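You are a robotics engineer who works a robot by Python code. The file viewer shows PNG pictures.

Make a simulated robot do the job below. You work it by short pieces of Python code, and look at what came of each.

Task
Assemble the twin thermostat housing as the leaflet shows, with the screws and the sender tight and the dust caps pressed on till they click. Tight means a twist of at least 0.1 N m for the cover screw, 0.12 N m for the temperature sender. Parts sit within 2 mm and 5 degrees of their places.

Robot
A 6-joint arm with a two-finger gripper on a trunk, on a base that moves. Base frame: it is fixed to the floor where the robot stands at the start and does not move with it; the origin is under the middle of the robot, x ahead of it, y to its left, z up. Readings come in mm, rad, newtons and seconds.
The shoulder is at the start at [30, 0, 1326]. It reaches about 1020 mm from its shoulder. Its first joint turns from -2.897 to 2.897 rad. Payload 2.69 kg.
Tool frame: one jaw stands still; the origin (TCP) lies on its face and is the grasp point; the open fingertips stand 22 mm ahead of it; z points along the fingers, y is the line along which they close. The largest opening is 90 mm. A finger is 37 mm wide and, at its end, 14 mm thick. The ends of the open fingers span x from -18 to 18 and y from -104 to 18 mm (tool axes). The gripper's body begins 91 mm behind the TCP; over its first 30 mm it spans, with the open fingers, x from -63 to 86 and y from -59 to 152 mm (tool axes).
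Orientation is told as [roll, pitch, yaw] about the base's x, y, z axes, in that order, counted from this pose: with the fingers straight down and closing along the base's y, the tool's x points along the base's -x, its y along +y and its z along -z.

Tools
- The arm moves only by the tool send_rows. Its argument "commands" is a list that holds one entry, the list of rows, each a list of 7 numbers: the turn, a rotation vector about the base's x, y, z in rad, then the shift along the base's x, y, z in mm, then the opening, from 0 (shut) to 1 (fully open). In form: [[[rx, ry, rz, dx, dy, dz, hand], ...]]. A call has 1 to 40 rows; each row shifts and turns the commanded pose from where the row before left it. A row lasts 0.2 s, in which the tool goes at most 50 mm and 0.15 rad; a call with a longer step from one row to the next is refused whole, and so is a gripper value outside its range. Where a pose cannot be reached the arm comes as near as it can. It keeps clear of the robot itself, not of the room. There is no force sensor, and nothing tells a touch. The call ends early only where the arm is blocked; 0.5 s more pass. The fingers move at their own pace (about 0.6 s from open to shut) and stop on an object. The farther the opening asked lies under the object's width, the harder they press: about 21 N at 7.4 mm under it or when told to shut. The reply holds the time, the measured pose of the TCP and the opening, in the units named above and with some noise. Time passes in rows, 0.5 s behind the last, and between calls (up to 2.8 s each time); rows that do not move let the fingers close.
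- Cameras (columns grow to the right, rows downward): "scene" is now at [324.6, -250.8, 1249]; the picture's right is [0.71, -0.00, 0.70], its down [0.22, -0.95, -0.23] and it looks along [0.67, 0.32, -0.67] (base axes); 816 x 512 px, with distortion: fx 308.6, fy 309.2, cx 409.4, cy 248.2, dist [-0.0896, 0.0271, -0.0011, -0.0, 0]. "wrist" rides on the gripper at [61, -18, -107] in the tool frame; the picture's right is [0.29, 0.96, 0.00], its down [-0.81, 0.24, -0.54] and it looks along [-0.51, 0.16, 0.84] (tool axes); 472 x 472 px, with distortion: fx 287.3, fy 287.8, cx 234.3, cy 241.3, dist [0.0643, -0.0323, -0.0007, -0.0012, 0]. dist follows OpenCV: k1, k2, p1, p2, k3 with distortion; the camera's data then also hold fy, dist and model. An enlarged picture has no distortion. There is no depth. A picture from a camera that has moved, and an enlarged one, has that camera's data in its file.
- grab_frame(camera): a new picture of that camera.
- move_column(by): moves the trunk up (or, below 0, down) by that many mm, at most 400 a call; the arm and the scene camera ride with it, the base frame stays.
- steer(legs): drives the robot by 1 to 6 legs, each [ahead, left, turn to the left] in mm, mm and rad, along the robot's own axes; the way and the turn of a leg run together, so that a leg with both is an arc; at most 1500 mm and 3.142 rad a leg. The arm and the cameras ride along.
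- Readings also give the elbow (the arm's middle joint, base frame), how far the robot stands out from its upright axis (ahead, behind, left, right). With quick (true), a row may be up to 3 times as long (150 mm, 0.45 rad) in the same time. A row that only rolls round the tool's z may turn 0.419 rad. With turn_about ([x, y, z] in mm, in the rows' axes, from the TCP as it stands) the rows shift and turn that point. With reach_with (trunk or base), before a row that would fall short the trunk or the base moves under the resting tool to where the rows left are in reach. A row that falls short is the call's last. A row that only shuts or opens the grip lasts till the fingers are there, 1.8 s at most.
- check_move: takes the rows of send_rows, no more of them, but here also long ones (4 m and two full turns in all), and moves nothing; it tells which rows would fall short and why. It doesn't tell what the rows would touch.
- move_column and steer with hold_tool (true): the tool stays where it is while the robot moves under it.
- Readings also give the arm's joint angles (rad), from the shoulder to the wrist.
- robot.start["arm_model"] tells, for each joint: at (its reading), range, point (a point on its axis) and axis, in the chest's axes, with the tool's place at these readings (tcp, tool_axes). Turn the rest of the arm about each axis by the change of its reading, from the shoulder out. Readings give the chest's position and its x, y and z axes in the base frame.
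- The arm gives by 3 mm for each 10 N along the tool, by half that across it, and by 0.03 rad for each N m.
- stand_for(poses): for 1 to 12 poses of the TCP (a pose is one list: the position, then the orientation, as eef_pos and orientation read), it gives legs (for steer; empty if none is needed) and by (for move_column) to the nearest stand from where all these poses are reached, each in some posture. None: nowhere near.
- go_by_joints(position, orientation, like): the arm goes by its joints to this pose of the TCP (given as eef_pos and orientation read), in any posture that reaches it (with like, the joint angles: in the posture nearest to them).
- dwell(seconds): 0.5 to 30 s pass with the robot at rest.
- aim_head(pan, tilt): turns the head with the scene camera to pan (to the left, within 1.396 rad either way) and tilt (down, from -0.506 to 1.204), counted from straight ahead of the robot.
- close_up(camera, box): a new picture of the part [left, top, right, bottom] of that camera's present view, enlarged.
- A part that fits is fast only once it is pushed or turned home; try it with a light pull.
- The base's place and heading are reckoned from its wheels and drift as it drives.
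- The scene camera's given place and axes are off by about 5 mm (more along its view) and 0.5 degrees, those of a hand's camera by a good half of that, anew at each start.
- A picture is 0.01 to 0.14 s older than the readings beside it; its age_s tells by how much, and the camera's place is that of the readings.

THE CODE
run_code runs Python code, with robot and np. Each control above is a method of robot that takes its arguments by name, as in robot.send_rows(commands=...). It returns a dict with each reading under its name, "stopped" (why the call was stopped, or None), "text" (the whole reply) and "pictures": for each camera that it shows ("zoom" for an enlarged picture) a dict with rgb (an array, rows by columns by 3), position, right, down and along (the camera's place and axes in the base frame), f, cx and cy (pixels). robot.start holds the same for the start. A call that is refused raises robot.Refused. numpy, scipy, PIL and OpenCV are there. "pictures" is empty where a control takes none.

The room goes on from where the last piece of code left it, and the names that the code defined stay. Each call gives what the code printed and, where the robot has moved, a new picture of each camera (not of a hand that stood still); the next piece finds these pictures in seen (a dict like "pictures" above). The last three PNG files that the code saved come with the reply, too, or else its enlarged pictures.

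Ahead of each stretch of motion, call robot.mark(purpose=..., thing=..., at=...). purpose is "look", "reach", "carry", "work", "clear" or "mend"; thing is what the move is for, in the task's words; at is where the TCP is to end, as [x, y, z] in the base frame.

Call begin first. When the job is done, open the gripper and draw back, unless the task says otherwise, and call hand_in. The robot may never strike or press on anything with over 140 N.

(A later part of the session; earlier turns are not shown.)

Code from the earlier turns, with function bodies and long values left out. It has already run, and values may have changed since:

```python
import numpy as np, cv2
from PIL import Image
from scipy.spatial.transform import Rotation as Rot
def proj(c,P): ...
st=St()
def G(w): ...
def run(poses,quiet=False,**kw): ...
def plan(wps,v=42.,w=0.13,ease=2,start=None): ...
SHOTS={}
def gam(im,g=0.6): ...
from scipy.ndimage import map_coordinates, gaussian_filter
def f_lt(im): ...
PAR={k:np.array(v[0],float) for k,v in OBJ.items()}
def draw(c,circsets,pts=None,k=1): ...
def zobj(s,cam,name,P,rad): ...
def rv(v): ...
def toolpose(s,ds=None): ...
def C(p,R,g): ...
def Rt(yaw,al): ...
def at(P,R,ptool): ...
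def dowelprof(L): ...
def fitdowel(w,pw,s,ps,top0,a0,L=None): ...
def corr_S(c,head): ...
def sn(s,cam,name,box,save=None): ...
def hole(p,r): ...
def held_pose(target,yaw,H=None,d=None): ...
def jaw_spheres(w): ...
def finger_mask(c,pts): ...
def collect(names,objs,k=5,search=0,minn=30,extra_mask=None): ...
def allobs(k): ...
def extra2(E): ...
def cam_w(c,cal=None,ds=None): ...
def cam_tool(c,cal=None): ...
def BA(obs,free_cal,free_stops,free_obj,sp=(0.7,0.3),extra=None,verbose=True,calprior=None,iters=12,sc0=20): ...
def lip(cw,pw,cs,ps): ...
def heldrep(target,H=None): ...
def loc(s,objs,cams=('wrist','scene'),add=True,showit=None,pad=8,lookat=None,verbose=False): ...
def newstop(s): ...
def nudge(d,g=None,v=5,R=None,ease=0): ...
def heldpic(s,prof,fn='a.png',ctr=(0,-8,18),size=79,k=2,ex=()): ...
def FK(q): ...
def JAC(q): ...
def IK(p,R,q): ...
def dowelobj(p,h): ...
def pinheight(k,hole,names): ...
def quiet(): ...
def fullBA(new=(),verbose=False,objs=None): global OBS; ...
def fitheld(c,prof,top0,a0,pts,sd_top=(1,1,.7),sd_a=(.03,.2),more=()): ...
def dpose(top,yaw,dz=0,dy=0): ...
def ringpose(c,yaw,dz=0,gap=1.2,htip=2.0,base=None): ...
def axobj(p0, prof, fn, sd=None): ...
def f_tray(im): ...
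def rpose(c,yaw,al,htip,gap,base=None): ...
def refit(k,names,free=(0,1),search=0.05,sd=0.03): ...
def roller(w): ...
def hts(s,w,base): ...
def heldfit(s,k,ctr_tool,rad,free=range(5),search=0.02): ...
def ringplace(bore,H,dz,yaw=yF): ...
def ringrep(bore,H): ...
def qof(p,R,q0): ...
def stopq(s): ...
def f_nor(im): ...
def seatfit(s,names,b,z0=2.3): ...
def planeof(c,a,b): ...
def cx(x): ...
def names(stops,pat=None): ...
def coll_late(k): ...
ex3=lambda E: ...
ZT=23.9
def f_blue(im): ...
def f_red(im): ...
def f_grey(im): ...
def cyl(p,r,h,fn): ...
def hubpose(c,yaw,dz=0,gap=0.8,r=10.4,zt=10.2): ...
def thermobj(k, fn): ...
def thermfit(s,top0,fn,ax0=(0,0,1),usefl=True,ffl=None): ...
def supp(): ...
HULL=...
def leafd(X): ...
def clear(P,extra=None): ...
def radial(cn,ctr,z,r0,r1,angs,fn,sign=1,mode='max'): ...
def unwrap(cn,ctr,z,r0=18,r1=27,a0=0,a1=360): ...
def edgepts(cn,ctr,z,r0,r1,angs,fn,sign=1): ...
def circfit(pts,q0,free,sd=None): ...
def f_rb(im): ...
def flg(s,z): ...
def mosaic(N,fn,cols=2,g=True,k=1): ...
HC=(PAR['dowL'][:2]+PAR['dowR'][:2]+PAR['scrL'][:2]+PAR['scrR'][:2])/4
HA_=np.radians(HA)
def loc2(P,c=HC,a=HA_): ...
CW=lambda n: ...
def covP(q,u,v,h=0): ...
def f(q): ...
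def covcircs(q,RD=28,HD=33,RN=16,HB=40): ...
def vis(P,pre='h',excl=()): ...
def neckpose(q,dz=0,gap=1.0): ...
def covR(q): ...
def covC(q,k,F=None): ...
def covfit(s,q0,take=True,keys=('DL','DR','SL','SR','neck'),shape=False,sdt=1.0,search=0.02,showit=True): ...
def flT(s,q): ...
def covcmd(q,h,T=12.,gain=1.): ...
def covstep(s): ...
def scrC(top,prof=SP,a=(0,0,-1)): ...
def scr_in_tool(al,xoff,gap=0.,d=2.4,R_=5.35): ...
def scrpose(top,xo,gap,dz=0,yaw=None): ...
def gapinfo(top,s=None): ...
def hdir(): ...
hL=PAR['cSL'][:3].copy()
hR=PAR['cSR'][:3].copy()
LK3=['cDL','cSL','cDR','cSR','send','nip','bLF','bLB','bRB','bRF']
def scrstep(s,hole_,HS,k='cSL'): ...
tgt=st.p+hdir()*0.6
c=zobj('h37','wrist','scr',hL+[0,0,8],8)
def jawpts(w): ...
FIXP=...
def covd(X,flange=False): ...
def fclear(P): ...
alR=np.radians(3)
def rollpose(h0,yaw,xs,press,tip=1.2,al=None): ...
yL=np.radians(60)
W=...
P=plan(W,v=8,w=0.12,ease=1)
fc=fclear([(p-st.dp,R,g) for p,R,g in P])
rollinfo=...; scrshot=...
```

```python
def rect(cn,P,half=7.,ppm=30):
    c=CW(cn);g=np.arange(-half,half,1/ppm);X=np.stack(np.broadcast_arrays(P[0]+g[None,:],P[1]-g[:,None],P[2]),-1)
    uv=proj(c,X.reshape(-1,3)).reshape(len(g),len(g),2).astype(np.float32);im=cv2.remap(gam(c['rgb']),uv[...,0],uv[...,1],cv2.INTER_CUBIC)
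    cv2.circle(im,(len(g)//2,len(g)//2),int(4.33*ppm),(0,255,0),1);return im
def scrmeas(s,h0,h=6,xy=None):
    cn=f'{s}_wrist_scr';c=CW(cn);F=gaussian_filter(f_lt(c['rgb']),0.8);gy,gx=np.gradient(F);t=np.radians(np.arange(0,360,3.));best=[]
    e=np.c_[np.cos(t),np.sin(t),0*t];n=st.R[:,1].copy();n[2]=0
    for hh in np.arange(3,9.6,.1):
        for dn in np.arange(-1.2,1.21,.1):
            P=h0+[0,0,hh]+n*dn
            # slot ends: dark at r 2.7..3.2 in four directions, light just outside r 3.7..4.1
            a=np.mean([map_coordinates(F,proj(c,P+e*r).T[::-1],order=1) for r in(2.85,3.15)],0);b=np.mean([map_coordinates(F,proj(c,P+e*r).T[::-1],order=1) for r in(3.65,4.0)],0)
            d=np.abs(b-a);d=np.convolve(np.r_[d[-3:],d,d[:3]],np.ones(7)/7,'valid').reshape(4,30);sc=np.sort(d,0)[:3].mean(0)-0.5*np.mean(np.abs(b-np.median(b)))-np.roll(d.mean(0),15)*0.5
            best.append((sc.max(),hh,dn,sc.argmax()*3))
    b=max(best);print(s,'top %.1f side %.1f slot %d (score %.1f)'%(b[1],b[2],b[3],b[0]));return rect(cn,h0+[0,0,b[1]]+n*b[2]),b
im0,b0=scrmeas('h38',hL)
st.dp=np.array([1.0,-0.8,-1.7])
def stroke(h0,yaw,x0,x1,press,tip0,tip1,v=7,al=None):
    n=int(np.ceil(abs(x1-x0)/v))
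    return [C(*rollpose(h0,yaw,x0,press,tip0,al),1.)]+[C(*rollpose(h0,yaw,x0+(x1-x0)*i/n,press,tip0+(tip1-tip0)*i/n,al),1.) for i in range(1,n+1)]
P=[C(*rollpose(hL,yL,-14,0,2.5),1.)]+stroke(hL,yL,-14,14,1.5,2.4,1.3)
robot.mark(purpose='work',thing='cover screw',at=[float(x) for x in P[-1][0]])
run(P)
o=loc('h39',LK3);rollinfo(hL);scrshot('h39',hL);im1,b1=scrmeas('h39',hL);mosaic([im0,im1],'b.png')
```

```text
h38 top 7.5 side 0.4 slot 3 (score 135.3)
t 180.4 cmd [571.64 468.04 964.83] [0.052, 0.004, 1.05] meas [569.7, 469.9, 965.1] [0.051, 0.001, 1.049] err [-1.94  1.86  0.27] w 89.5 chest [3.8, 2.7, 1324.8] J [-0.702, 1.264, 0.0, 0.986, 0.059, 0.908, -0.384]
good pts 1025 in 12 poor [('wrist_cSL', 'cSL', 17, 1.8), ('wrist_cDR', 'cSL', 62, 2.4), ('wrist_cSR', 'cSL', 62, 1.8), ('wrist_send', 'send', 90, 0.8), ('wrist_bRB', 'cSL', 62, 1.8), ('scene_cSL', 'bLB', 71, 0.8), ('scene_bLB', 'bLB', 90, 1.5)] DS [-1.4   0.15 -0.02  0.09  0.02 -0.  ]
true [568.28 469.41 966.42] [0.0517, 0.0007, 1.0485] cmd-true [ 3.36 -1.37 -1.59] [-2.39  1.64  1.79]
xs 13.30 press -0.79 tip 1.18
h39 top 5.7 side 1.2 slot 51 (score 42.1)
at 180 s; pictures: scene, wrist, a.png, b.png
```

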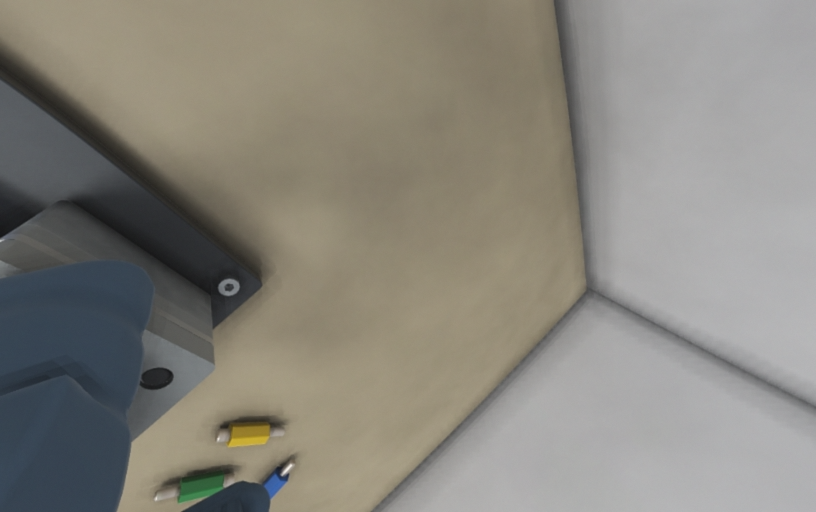

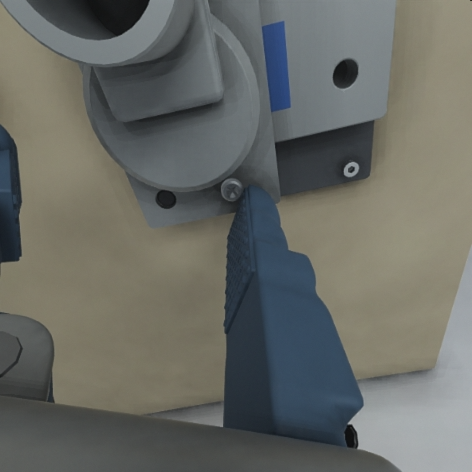

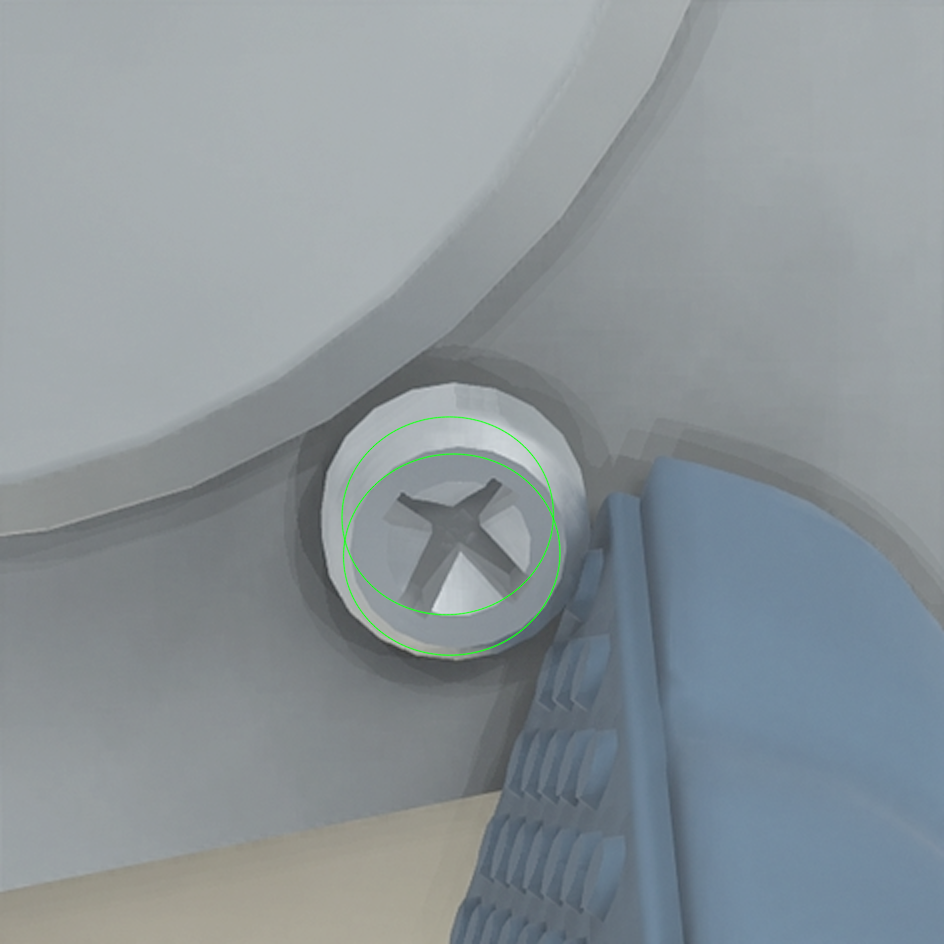

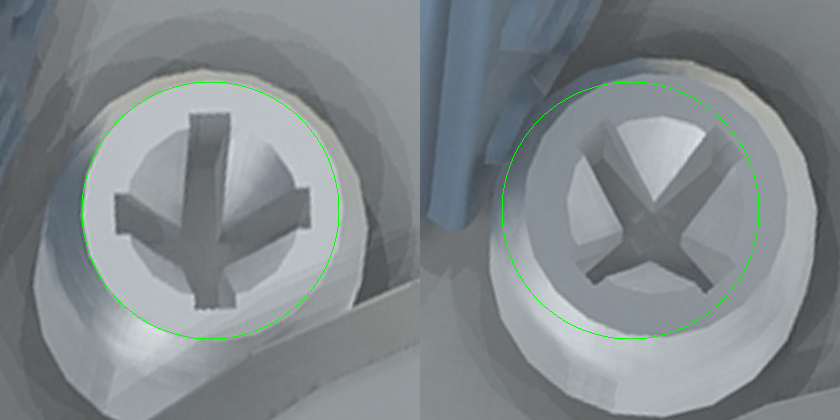

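```python
def back(h0,yaw,x1,x0,tip=1.6,al=None):
    return [C(*rollpose(h0,yaw,x1,-3.2,tip,al),1.),C(*rollpose(h0,yaw,x1+(x0-x1)*0.5,-3.6,tip+.4,al),1.),C(*rollpose(h0,yaw,x0,-3.0,tip+.4,al),1.)]
P=back(hL,yL,14,-14)
robot.mark(purpose='work',thing='cover screw',at=[float(x) for x in P[-1][0]])
run(P)
LKL=['cDL','send','bLF','bLB','cneck']
o=loc('h40',LKL);rollinfo(hL);scrshot('h40',hL);im2,b2=scrmeas('h40',hL)
zobj('h40','scene','scr',hL+[0,0,6],8)
mosaic([rect('h38_wrist_scr',hL+[0,0,7.5]),rect('h39_wrist_scr',hL+[0,0,7.5]),rect('h40_wrist_scr',hL+[0,0,7.5]),rect('h40_scene_scr',hL+[0,0,7.5])],'b.png',cols=4)
```

```text
t 181.4 cmd [556.1  445.48 965.65] [0.053, 0.003, 1.049] meas [554.9, 446.9, 967.8] [0.047, -0.003, 1.047] err [-1.2   1.42  2.15] w 89.5 chest [5.2, 2.5, 1325.2] J [-0.691, 1.187, 0.0, 1.152, 0.063, 0.813, -0.401]
good pts 413 in 7 poor [('wrist_bLF', 'bLF', 90, 1.0), ('wrist_cneck', 'bLB', 26, 1.3), ('scene_bLB', 'bLB', 90, 1.3)] DS [ 0.86 -0.94 -0.17 -0.15 -0.14 -0.3 ]
true [553.88 446.34 969.11] [0.0476, -0.0037, 1.0482] cmd-true [ 2.22 -0.87 -3.46] [-3.19  7.63  0.84]
xs -13.76 press -1.66 tip 3.87
h40 top 7.2 side 0.3 slot 42 (score 112.0)
at 181 s; pictures: scene, wrist, a.png, b.png
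```

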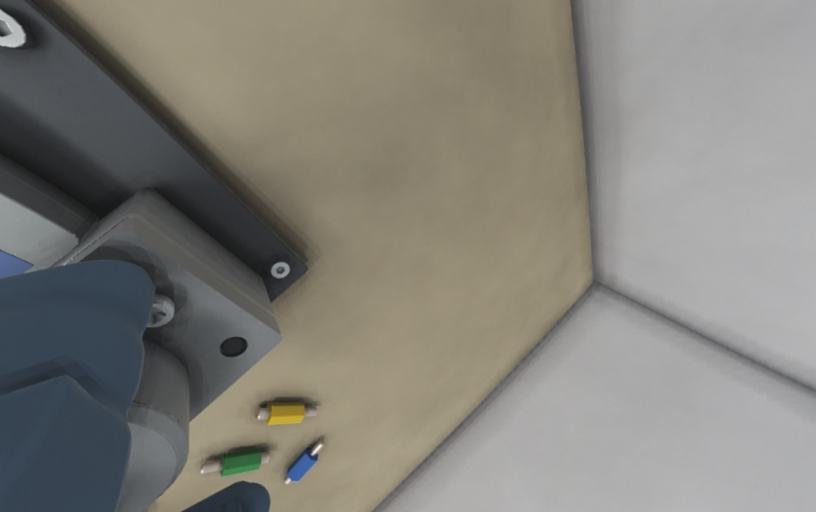

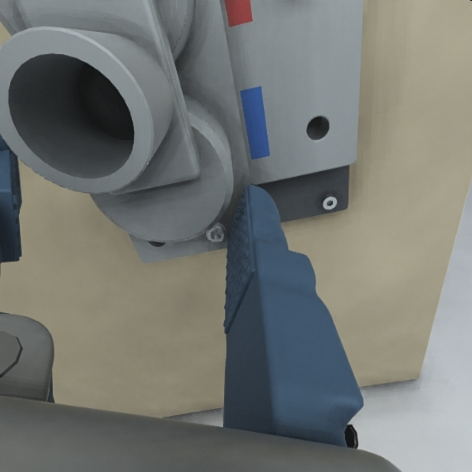

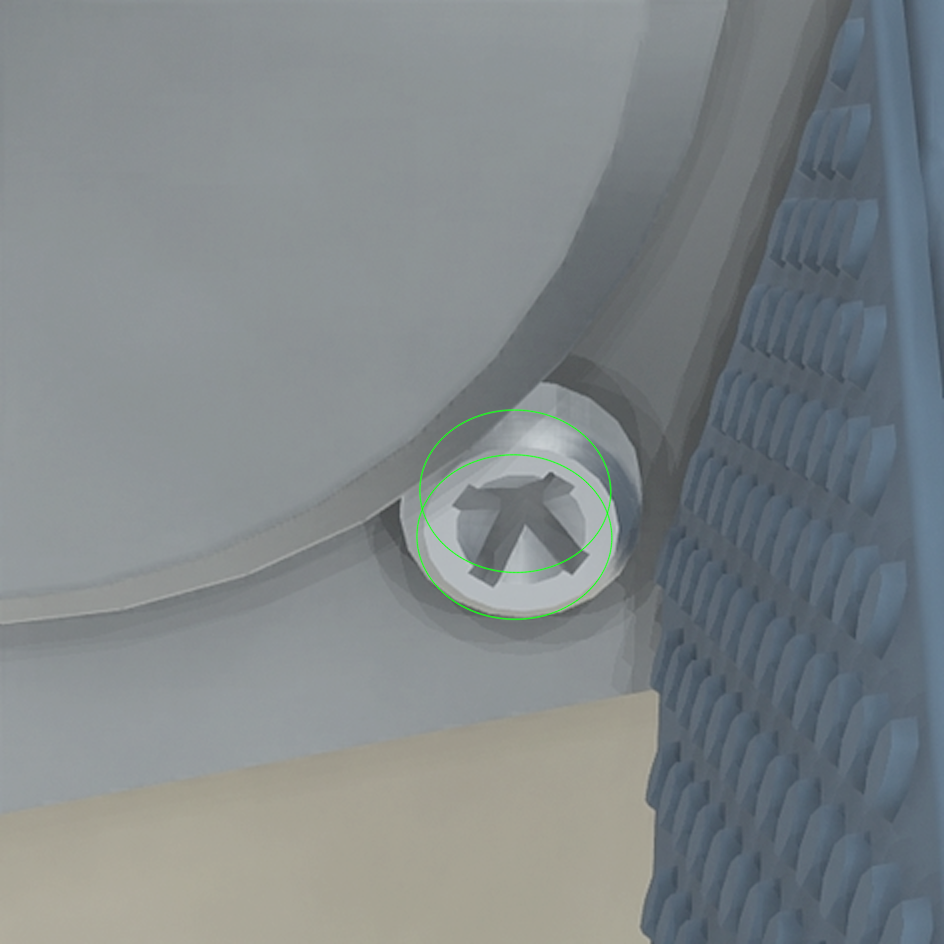

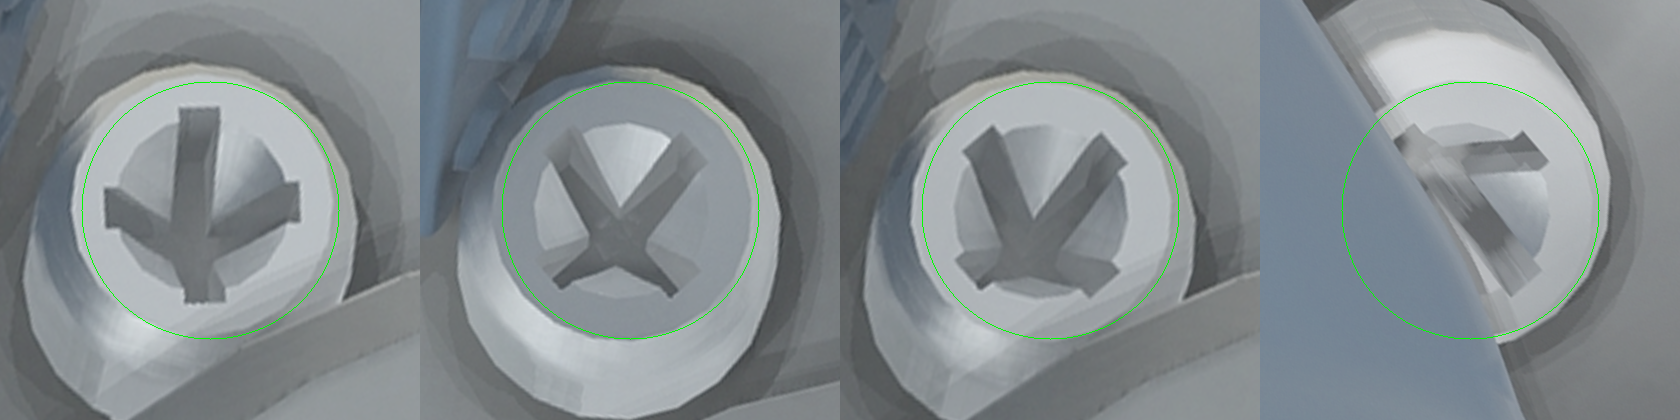

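```python
def slotang(s,h0,h):
    cn=f'{s}_wrist_scr';c=CW(cn);F=gaussian_filter(f_lt(c['rgb']),0.8);t=np.radians(np.arange(0,360,2.));e=np.c_[np.cos(t),np.sin(t),0*t]
    # top face by its edge, then the slot ends by their contrast
    gy,gx=np.gradient(gaussian_filter(F,0.7));best=(0,)
    for dx in np.arange(-1.5,1.51,.06):
        for dy in np.arange(-1.5,1.51,.06):
            P=h0+[dx,dy,h];a=map_coordinates(F,proj(c,P+e[::3]*4.2).T[::-1],order=1);b=map_coordinates(F,proj(c,P+e[::3]*4.47).T[::-1],order=1);i=map_coordinates(F,proj(c,P+e[::3]*3.7).T[::-1],order=1)
            sc=np.mean(np.minimum(np.abs(a-b),8))-2*np.mean(np.abs(np.r_[a,i]-np.median(a)))+10
            if sc>best[0]: best=(sc,P)
    if len(best)<2: return None,None
    P=best[1];a=np.mean([map_coordinates(F,proj(c,P+e*r).T[::-1],order=1) for r in(2.95,3.1,3.2)],0);d=np.minimum(np.abs(a-np.median(a)),25)
    z=(d*np.exp(4j*t)).sum();ang=np.degrees(np.angle(z))/4%90
    # height from the ray through the fitted centre, assuming it lies on the hole's axis
    o_=c['position'];D=P-o_;k=((SC0[:2]-o_[:2])@D[:2])/(D[:2]@D[:2]);X=o_+k*D
    print(s,'slot %.0f top %.2f miss %.2f'%(ang,X[2]-h0[2],np.linalg.norm(X[:2]-SC0[:2])));return rect(cn,P),(ang,X[2]-h0[2])
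SC0=PAR['scrL'][:3].copy()
ims=[slotang(s,hL,7.4)[0] for s in('h38','h39','h40')]
st.dp=np.array([1.4,-0.8,-2.3])
robot.mark(purpose='work',thing='cover screw',at=[float(x) for x in rollpose(hL,yL,14,1)[0]])
xs_=[-14,-7,0,7,14]
for i in range(4):
    P=stroke(hL,yL,xs_[i],xs_[i+1],1.0,2.2-.2*i,2.0-.2*i,v=3.5)
    run(P if i==0 else P[1:],quiet=True);s=f'h4{i+1}'
    o=loc(s,LKL);rollinfo(hL);zobj(s,'wrist','scr',hL+[0,0,6],8);ims.append(slotang(s,hL,7.0)[0])
mosaic(ims,'b.png',cols=4)
```

```text
h39 slot 44 top 7.40 miss 0.00
good pts 526 in 8 poor [('wrist_bLF', 'bLF', 90, 0.7), ('scene_bLB', 'bLB', 90, 0.8)] DS [ 0.23 -0.02 -0.94 -0.12  0.25  0.18]
true [558.25 451.77 967.68] [0.0603, 0.0009, 1.0491] cmd-true [ 2.86 -1.67 -2.75] [-6.32  0.32 -1.04]
xs -6.99 press -0.90 tip 2.46
good pts 568 in 7 poor [('wrist_cneck', 'cDL', 81, 0.8), ('wrist_cneck', 'cneck', 50, 1.1), ('scene_bLB', 'bLB', 90, 2.0)] DS [-0.22  0.48  0.45  0.    0.26 -0.26]
true [561.27 456.64 966.54] [0.0573, 0.0029, 1.0423] cmd-true [ 4.79 -1.34 -2.26] [-6.35 -5.42  3.86]
xs -1.35 press -0.63 tip 1.31
good pts 318 in 4 poor [('wrist_bLF', 'bLF', 90, 1.0), ('scene_bLB', 'bLB', 90, 1.3)] DS [ 0.82  0.12  0.3   0.25 -0.16 -0.54]
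true [565.75 464.01 966.25] [0.0599, 0.0011, 1.0487] cmd-true [ 5.75 -2.32 -1.68] [ -9.1  -12.5    2.39]
xs 7.35 press -0.49 tip 1.03
good pts 339 in 4 poor [('wrist_bLF', 'bLF', 90, 0.8), ('scene_bLB', 'bLB', 90, 1.5)] DS [ 0.97 -0.24  1.07  0.15 -0.06 -0.05]
true [568.76 469.44 966.04] [0.051, 0.008, 1.0422] cmd-true [ 7.2  -2.67 -1.08] [ -1.53 -15.35   7.41]
xs 13.35 press -0.46 tip 0.80
Traceback (most recent call last):
  File "code172", line 25, in <module>
    mosaic(ims,'b.png',cols=4)
    ~~~~~~^^^^^^^^^^^^^^^^^^^^
  File "code139", line 4, in mosaic
    Hh=max(i.shape[0] for i in ims);Ww=max(i.shape[1] for i in ims)
  File "code139", line 4, in <genexpr>
    Hh=max(i.shape[0] for i in ims);Ww=max(i.shape[1] for i in ims)
           ^^^^^^^
AttributeError: 'NoneType' object has no attribute 'shape'
at 185 s; pictures: scene, wrist, 1173_zoom.png, 1174_zoom.png, 1175_zoom.png
```

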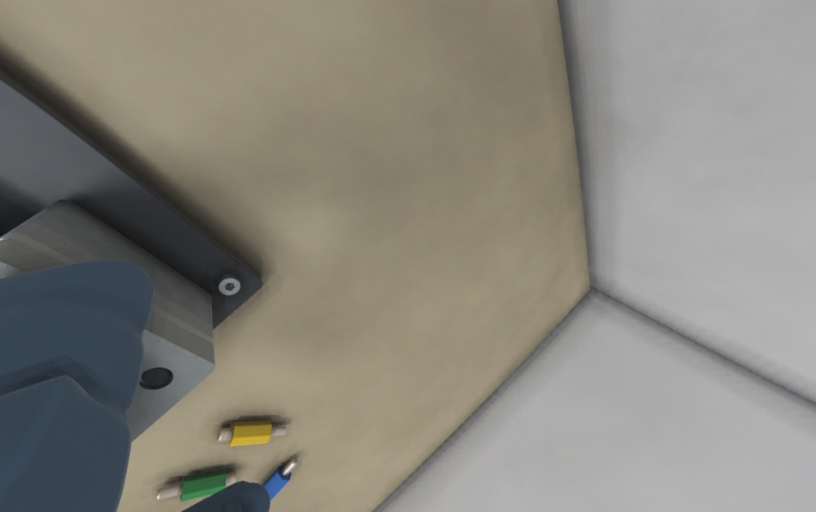

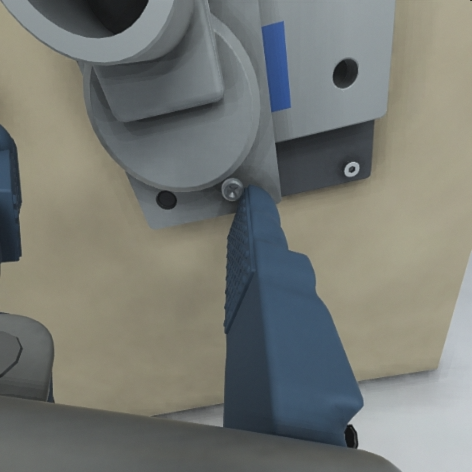

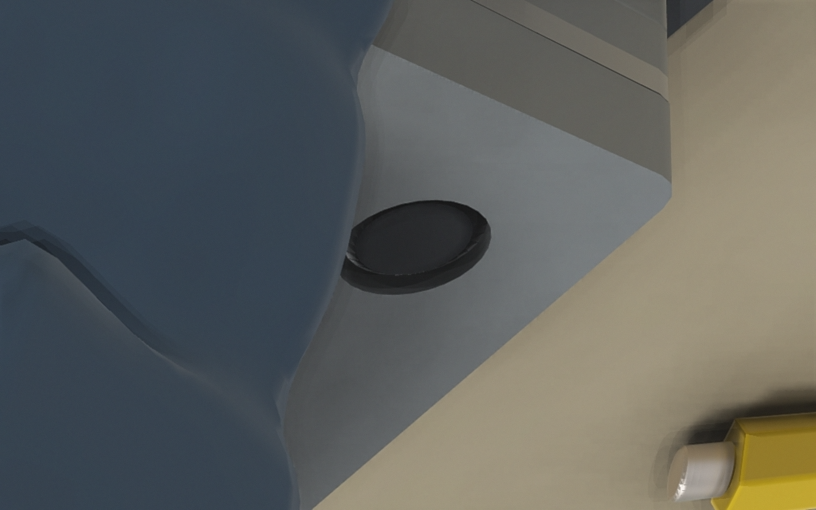

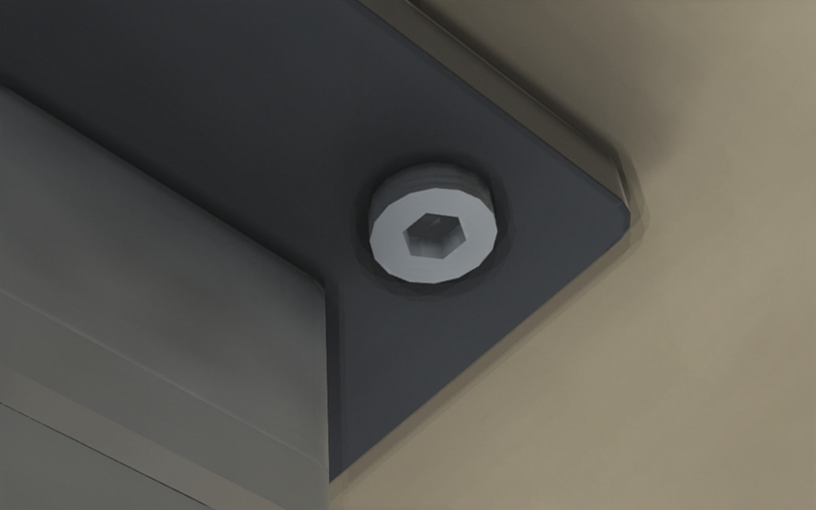

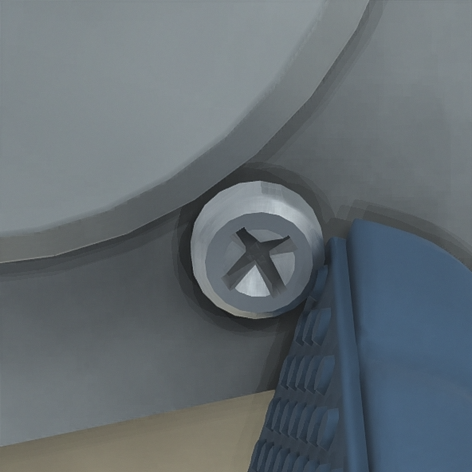

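```python
mosaic([rect(f'{s}_wrist_scr',hL+[0,0,7.0]) for s in('h38','h39','h40','h41','h42','h43','h44')],'b.png',cols=4)
for s in('h39','h41','h42','h43','h44'):
    p,R=toolpose(s);d=SHOTS[s+'_wrist']['cp']-p-[1.2,-0.8,-2.0];print(s,'deflection in tool',d@R)
```

```text
h39 deflection in tool [-0.58 -2.13 -0.53]
h41 deflection in tool [-0.07 -1.91  0.63]
h42 deflection in tool [-1.35 -3.39  0.06]
h43 deflection in tool [-0.95 -4.68 -0.6 ]
h44 deflection in tool [-1.4  -6.07 -1.24]
at 185 s; pictures: b.png
```

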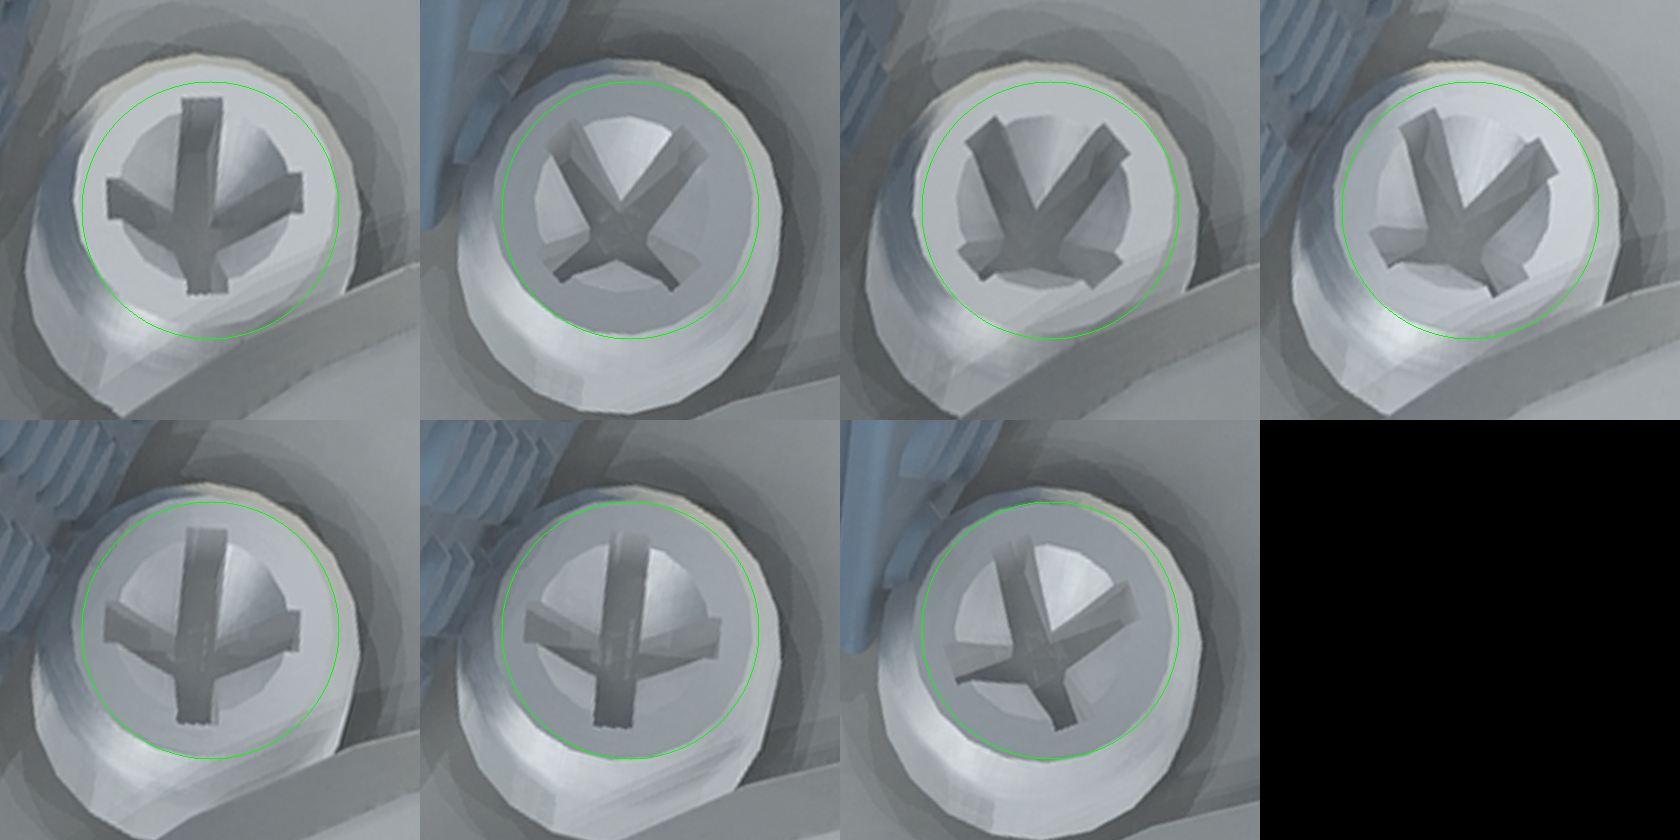

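```python
DPL=np.array([1.5,-0.8,-2.3]);DRL=rv(np.array([-3,2,2.])/1000)
def locq(s,objs,dp,dR):
    import io,contextlib
    with contextlib.redirect_stdout(io.StringIO()): o=loc(s,objs)
    p,R=toolpose(s);d=(st.p-dp-p)@R;st.dp=dp.copy();st.dR=dR.copy()
    print(s,'n',len(o),'deflection (tool)',d,'rot',(Rot.from_matrix(dR.T@st.R@R.T).as_rotvec()@R*1000).round(1));return d
st.dp=DPL.copy();st.dR=DRL.copy()
def cycle(h0,yaw,xa,xb,press,tip=1.2,v=6,xfrom=None,al=None):
    xf=xb if xfrom is None else xfrom
    P=[C(*rollpose(h0,yaw,xf,-3.3,tip,al),1.),C(*rollpose(h0,yaw,(xf+xa)/2,-3.8,tip+.5,al),1.),C(*rollpose(h0,yaw,xa,-3.3,tip+.3,al),1.),C(*rollpose(h0,yaw,xa,press*0.5,tip,al),1.)]
    return P+stroke(h0,yaw,xa,xb,press,tip,tip,v=v,al=al)
P=cycle(hL,yL,-15,15,3.3,xfrom=14)
robot.mark(purpose='work',thing='cover screw',at=[float(x) for x in P[-1][0]])
run(P)
def after(s,h0,dp,dR,objs,hh):
    d=locq(s,objs,dp,dR);rollinfo(h0);zobj(s,'wrist','scr',h0+[0,0,5],8);return rect(f'{s}_wrist_scr',h0+[0,0,hh])
im=after('h45',hL,DPL,DRL,LKL,6.0)
mosaic([rect('h44_wrist_scr',hL+[0,0,6.0]),im,gam(SHOTS['h45_wrist_scr']['rgb'])],'b.png',cols=3)
```

```text
t 187.7 cmd [574.2  468.01 964.13] [0.053, 0.004, 1.049] meas [568.8, 469.4, 964.6] [0.059, 0.01, 1.049] err [-5.4   1.39  0.47] w 89.5 chest [2.9, 4.4, 1326.1] J [-0.696, 1.276, 0.0, 0.965, 0.068, 0.927, -0.393]
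h45 n 6 deflection (tool) [-1.54 -3.67 -1.68] rot [ 7.2 -5.6  0.2]
xs 13.32 press -0.63 tip -0.25
at 188 s; pictures: scene, wrist, b.png
```

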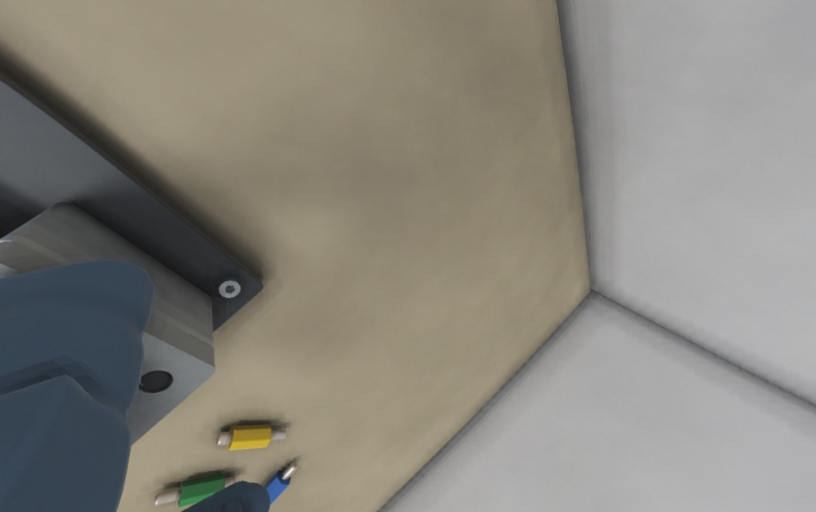

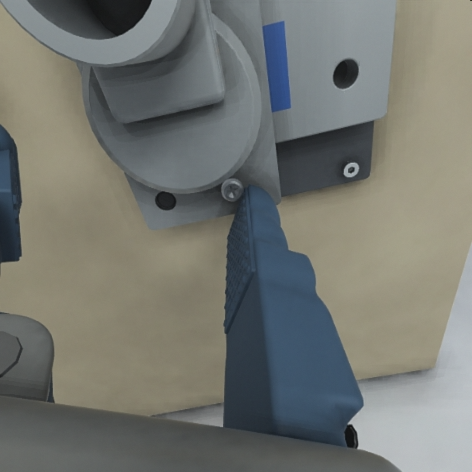

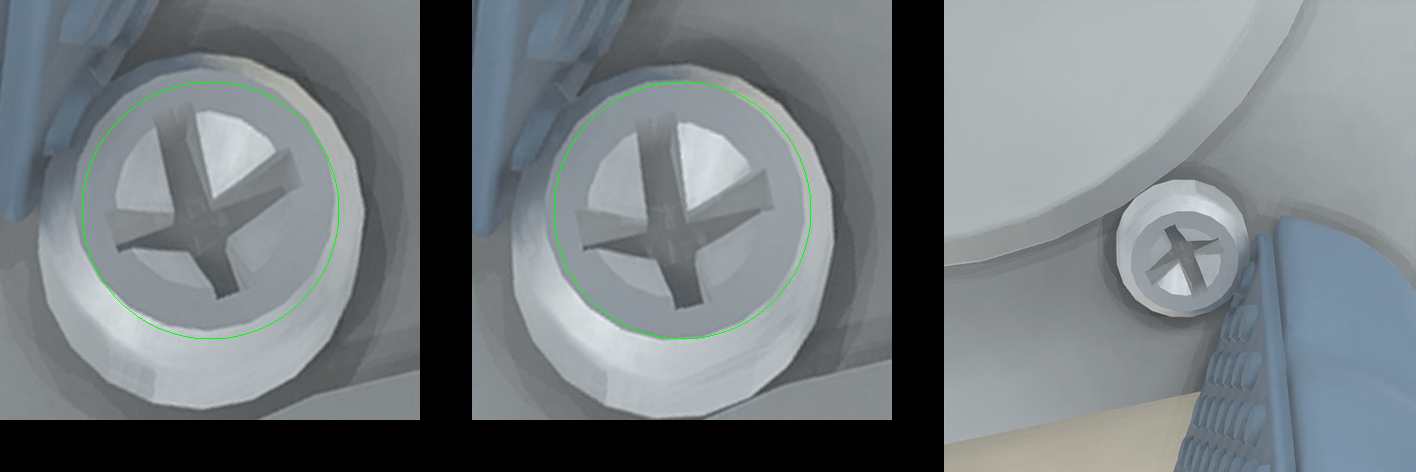

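```python
P=cycle(hL,yL,-15,15,3.3,tip=1.8)
robot.mark(purpose='work',thing='cover screw',at=[float(x) for x in P[-1][0]])
run(P,quiet=True);im1=after('h46',hL,DPL,DRL,LKL,5.2)
run(cycle(hL,yL,-15,15,3.3,tip=1.8));im2=after('h47',hL,DPL,DRL,LKL,4.4)
mosaic([im1,im2,gam(SHOTS['h47_wrist_scr']['rgb'])],'b.png',cols=3)
```

```text
h46 n 6 deflection (tool) [-1.62 -3.44 -1.38] rot [ 9.1 -4.  -4.8]
xs 13.27 press -0.51 tip 0.65
t 193.1 cmd [574.2  468.01 964.73] [0.053, 0.004, 1.049] meas [569.7, 470.0, 965.8] [0.058, 0.007, 1.045] err [-4.5   1.99  1.07] w 89.5 chest [1.7, 4.1, 1326.8] J [-0.698, 1.271, 0.0, 0.972, 0.066, 0.923, -0.387]
h47 n 6 deflection (tool) [-1.83 -3.51 -0.45] rot [ 6.7 -5.6 -2.8]
xs 13.02 press -0.43 tip 1.58
at 193 s; pictures: scene, wrist, b.png
```

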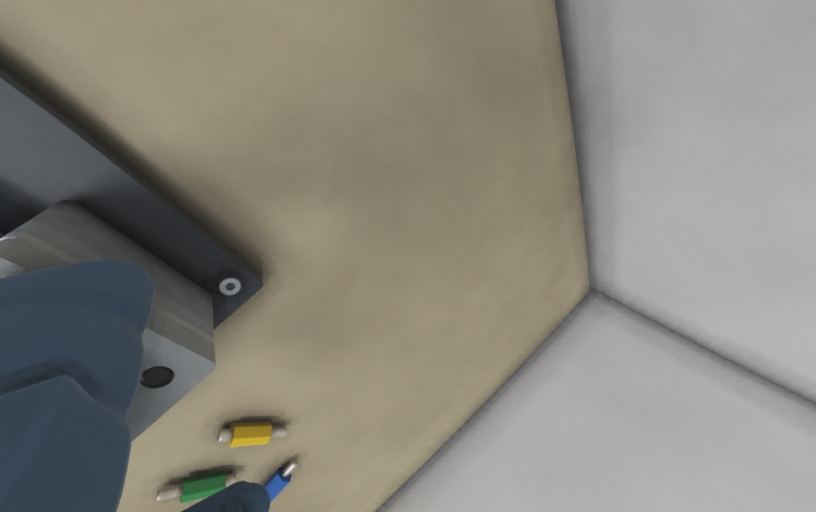

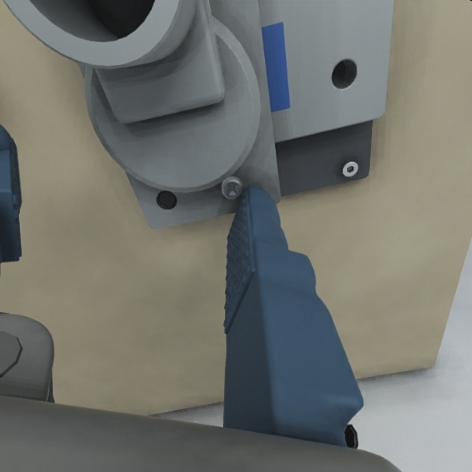

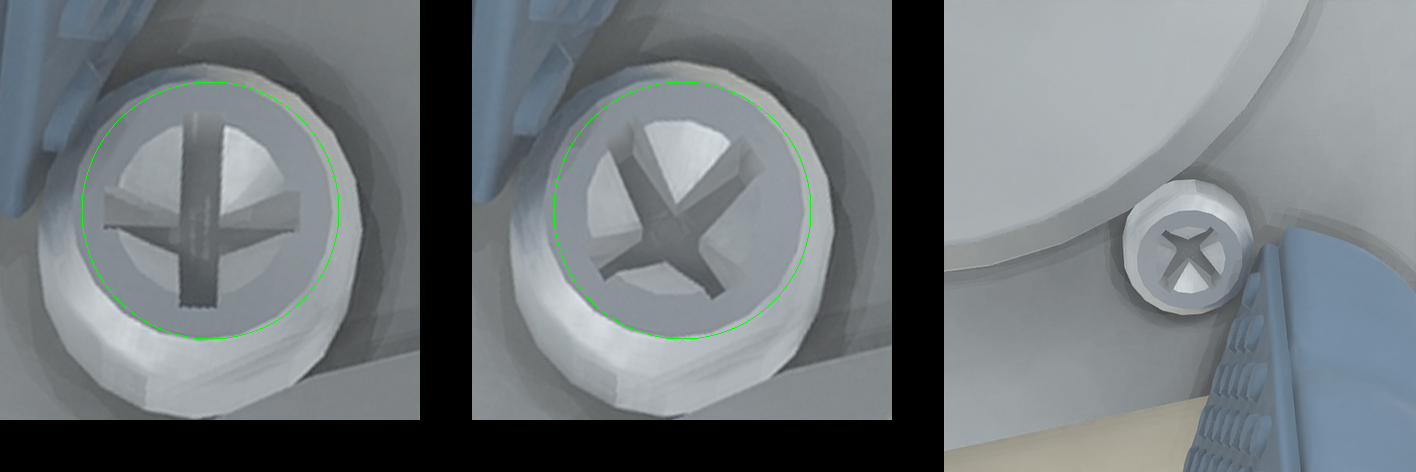

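```python
P=cycle(hL,yL,-14,-14+1e-3,5.5,tip=1.3,xfrom=15)[:-1]
robot.mark(purpose='work',thing='cover screw',at=[float(x) for x in rollpose(hL,yL,7,0)[0]])
run(P,quiet=True);ims=[after('h48',hL,DPL,DRL,LKL,4.4)]
for i,(a,b) in enumerate(((-14,-7),(-7,0),(0,7))):
    run(stroke(hL,yL,a,b,5.5,1.3,1.3,v=2.4)[1:],quiet=True);ims.append(after(f'h{49+i}',hL,DPL,DRL,LKL,4.4));print(st.last['chest position'],st.last['robot x, y, heading'])
mosaic(ims,'b.png',cols=4)
```

```text
h48 n 10 deflection (tool) [ 0.18 -5.81 -1.63] rot [ 5.2 -3.2  4. ]
xs -13.90 press -0.57 tip 0.02
h49 n 11 deflection (tool) [-2.   -5.53 -1.71] rot [11.6 -7.3  3. ]
xs -9.18 press -0.43 tip -0.02
[0.9, 3.9, 1325.5] [-2.8, 1.8, -0.004]
h50 n 10 deflection (tool) [-1.38 -5.42 -1.84] rot [13.2 -6.4  0.6]
xs -1.54 press -0.34 tip -0.16
[0.6, 4.2, 1325.5] [-2.8, 1.8, -0.004]
h51 n 6 deflection (tool) [-0.49 -5.36 -1.86] rot [13.9 -4.3 -4.4]
xs 6.40 press -0.34 tip -0.19
[0.6, 4.2, 1325.5] [-2.8, 1.8, -0.004]
at 198 s; pictures: scene, wrist, b.png
```

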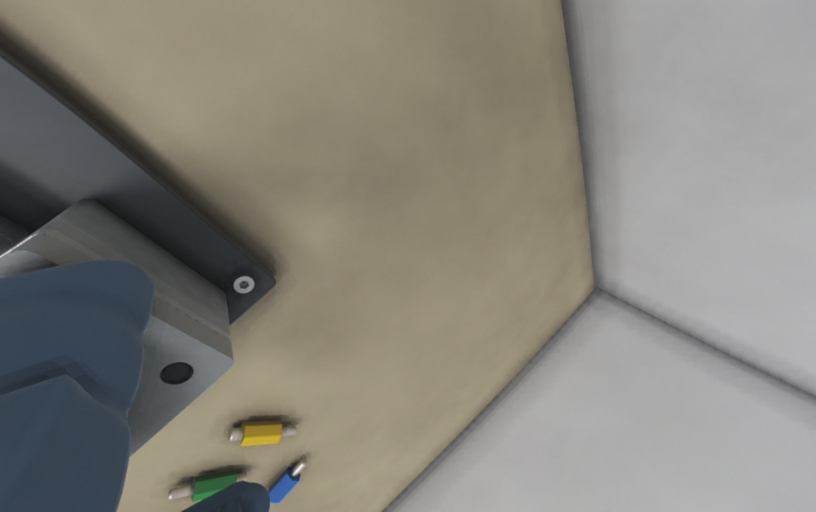

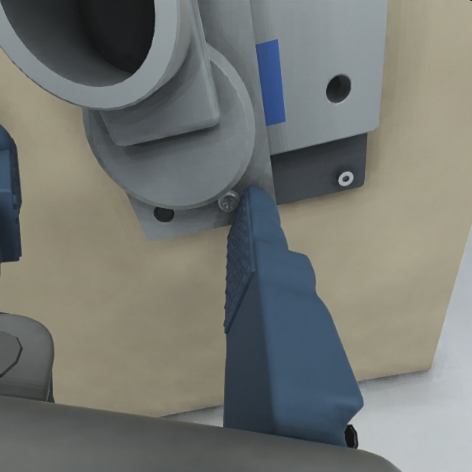

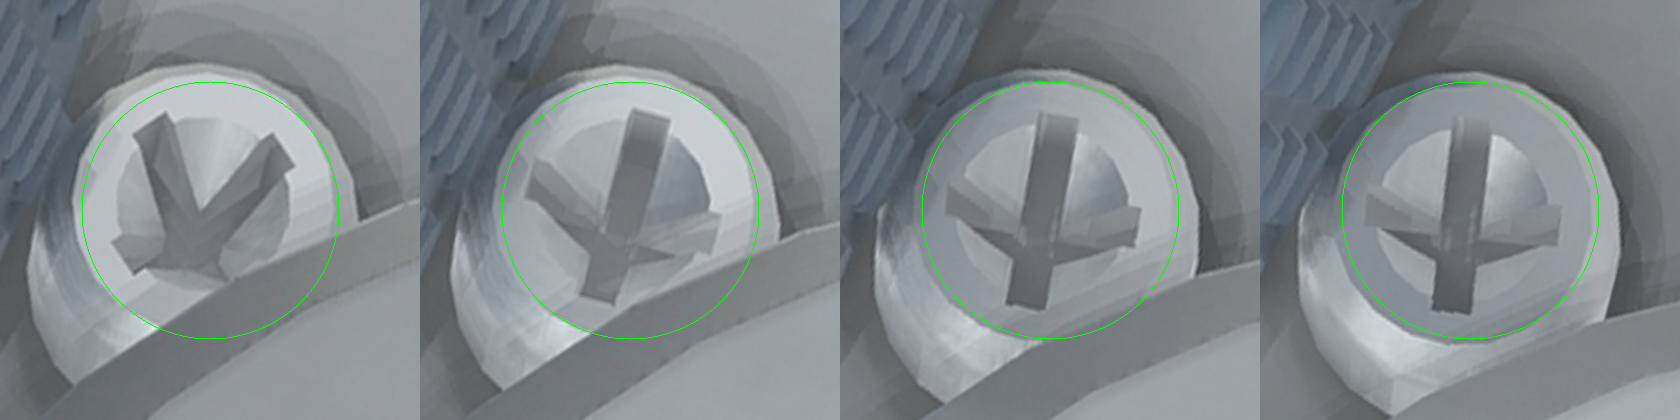

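```python
robot.mark(purpose='work',thing='cover screw',at=[float(x) for x in rollpose(hL,yL,16,0)[0]])
run(stroke(hL,yL,7,16,5.5,1.3,1.8,v=3)[1:],quiet=True);ims=[ims[-1],after('h52',hL,DPL,DRL,LKL,4.0)]
mosaic(ims+[gam(SHOTS['h52_wrist_scr']['rgb'])],'b.png',cols=3)
```

```text
h52 n 6 deflection (tool) [-2.49 -5.28 -2.4 ] rot [14.2 -7.5 -7.1]
xs 13.31 press -0.37 tip -0.21
at 199 s; pictures: scene, wrist, b.png
```

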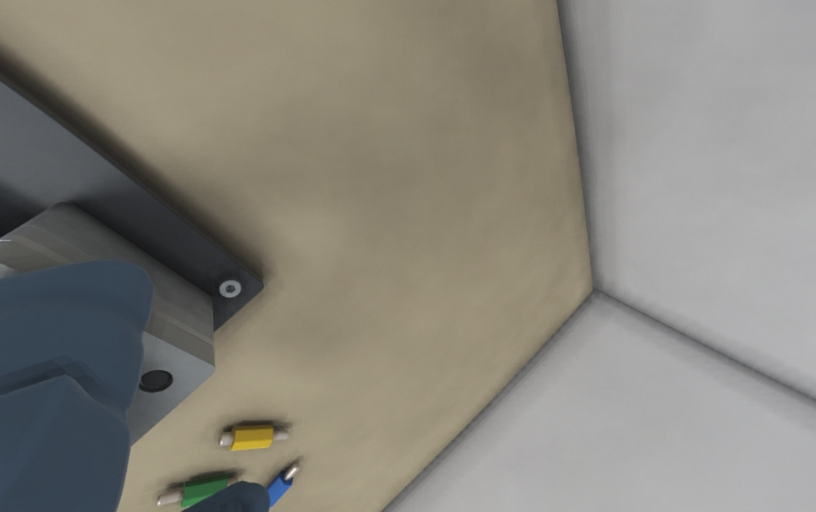

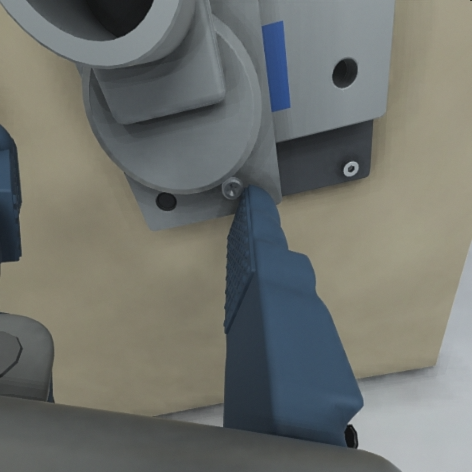

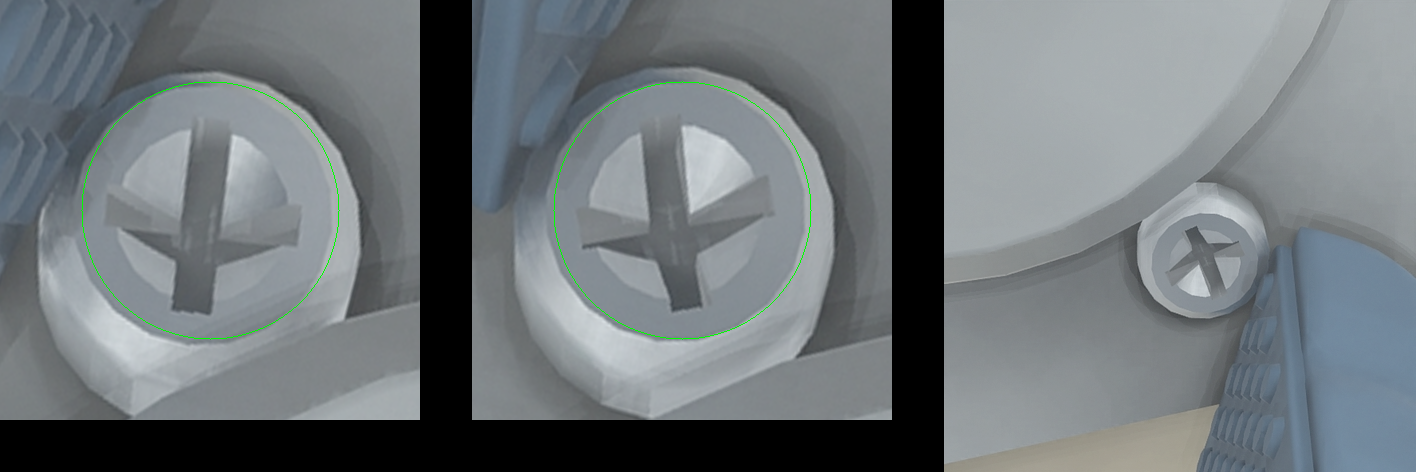

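```python
P=cycle(hL,yL,-13,-13+1e-3,5.5,tip=2.0,xfrom=14)[:-1]
robot.mark(purpose='work',thing='cover screw',at=[float(x) for x in rollpose(hL,yL,1,0)[0]])
run(P,quiet=True);ims=[after('h53',hL,DPL,DRL,LKL,4.0)]
for i,(a,b) in enumerate(((-13,-6),(-6,1))):
    run(stroke(hL,yL,a,b,5.5,2.0,2.0,v=2.4)[1:],quiet=True);ims.append(after(f'h{54+i}',hL,DPL,DRL,LKL,4.0));print(st.last['chest position'],st.last['robot x, y, heading'])
mosaic(ims,'b.png',cols=3)
```

```text
h53 n 10 deflection (tool) [ 0.49 -5.71 -0.8 ] rot [ 4.2 -2.   2.6]
xs -12.56 press -0.37 tip 1.52
h54 n 11 deflection (tool) [-2.27 -5.54 -1.6 ] rot [10.1 -8.1  3.5]
xs -8.48 press -0.39 tip 0.77
[1.3, 2.9, 1325.9] [-2.9, 1.8, -0.004]
h55 n 10 deflection (tool) [-2.09 -5.34 -1.33] rot [ 14.1 -10.6   1.4]
xs -1.36 press -0.25 tip 1.06
[0.8, 3.3, 1325.9] [-2.8, 1.8, -0.004]
at 202 s; pictures: scene, wrist, b.png
```

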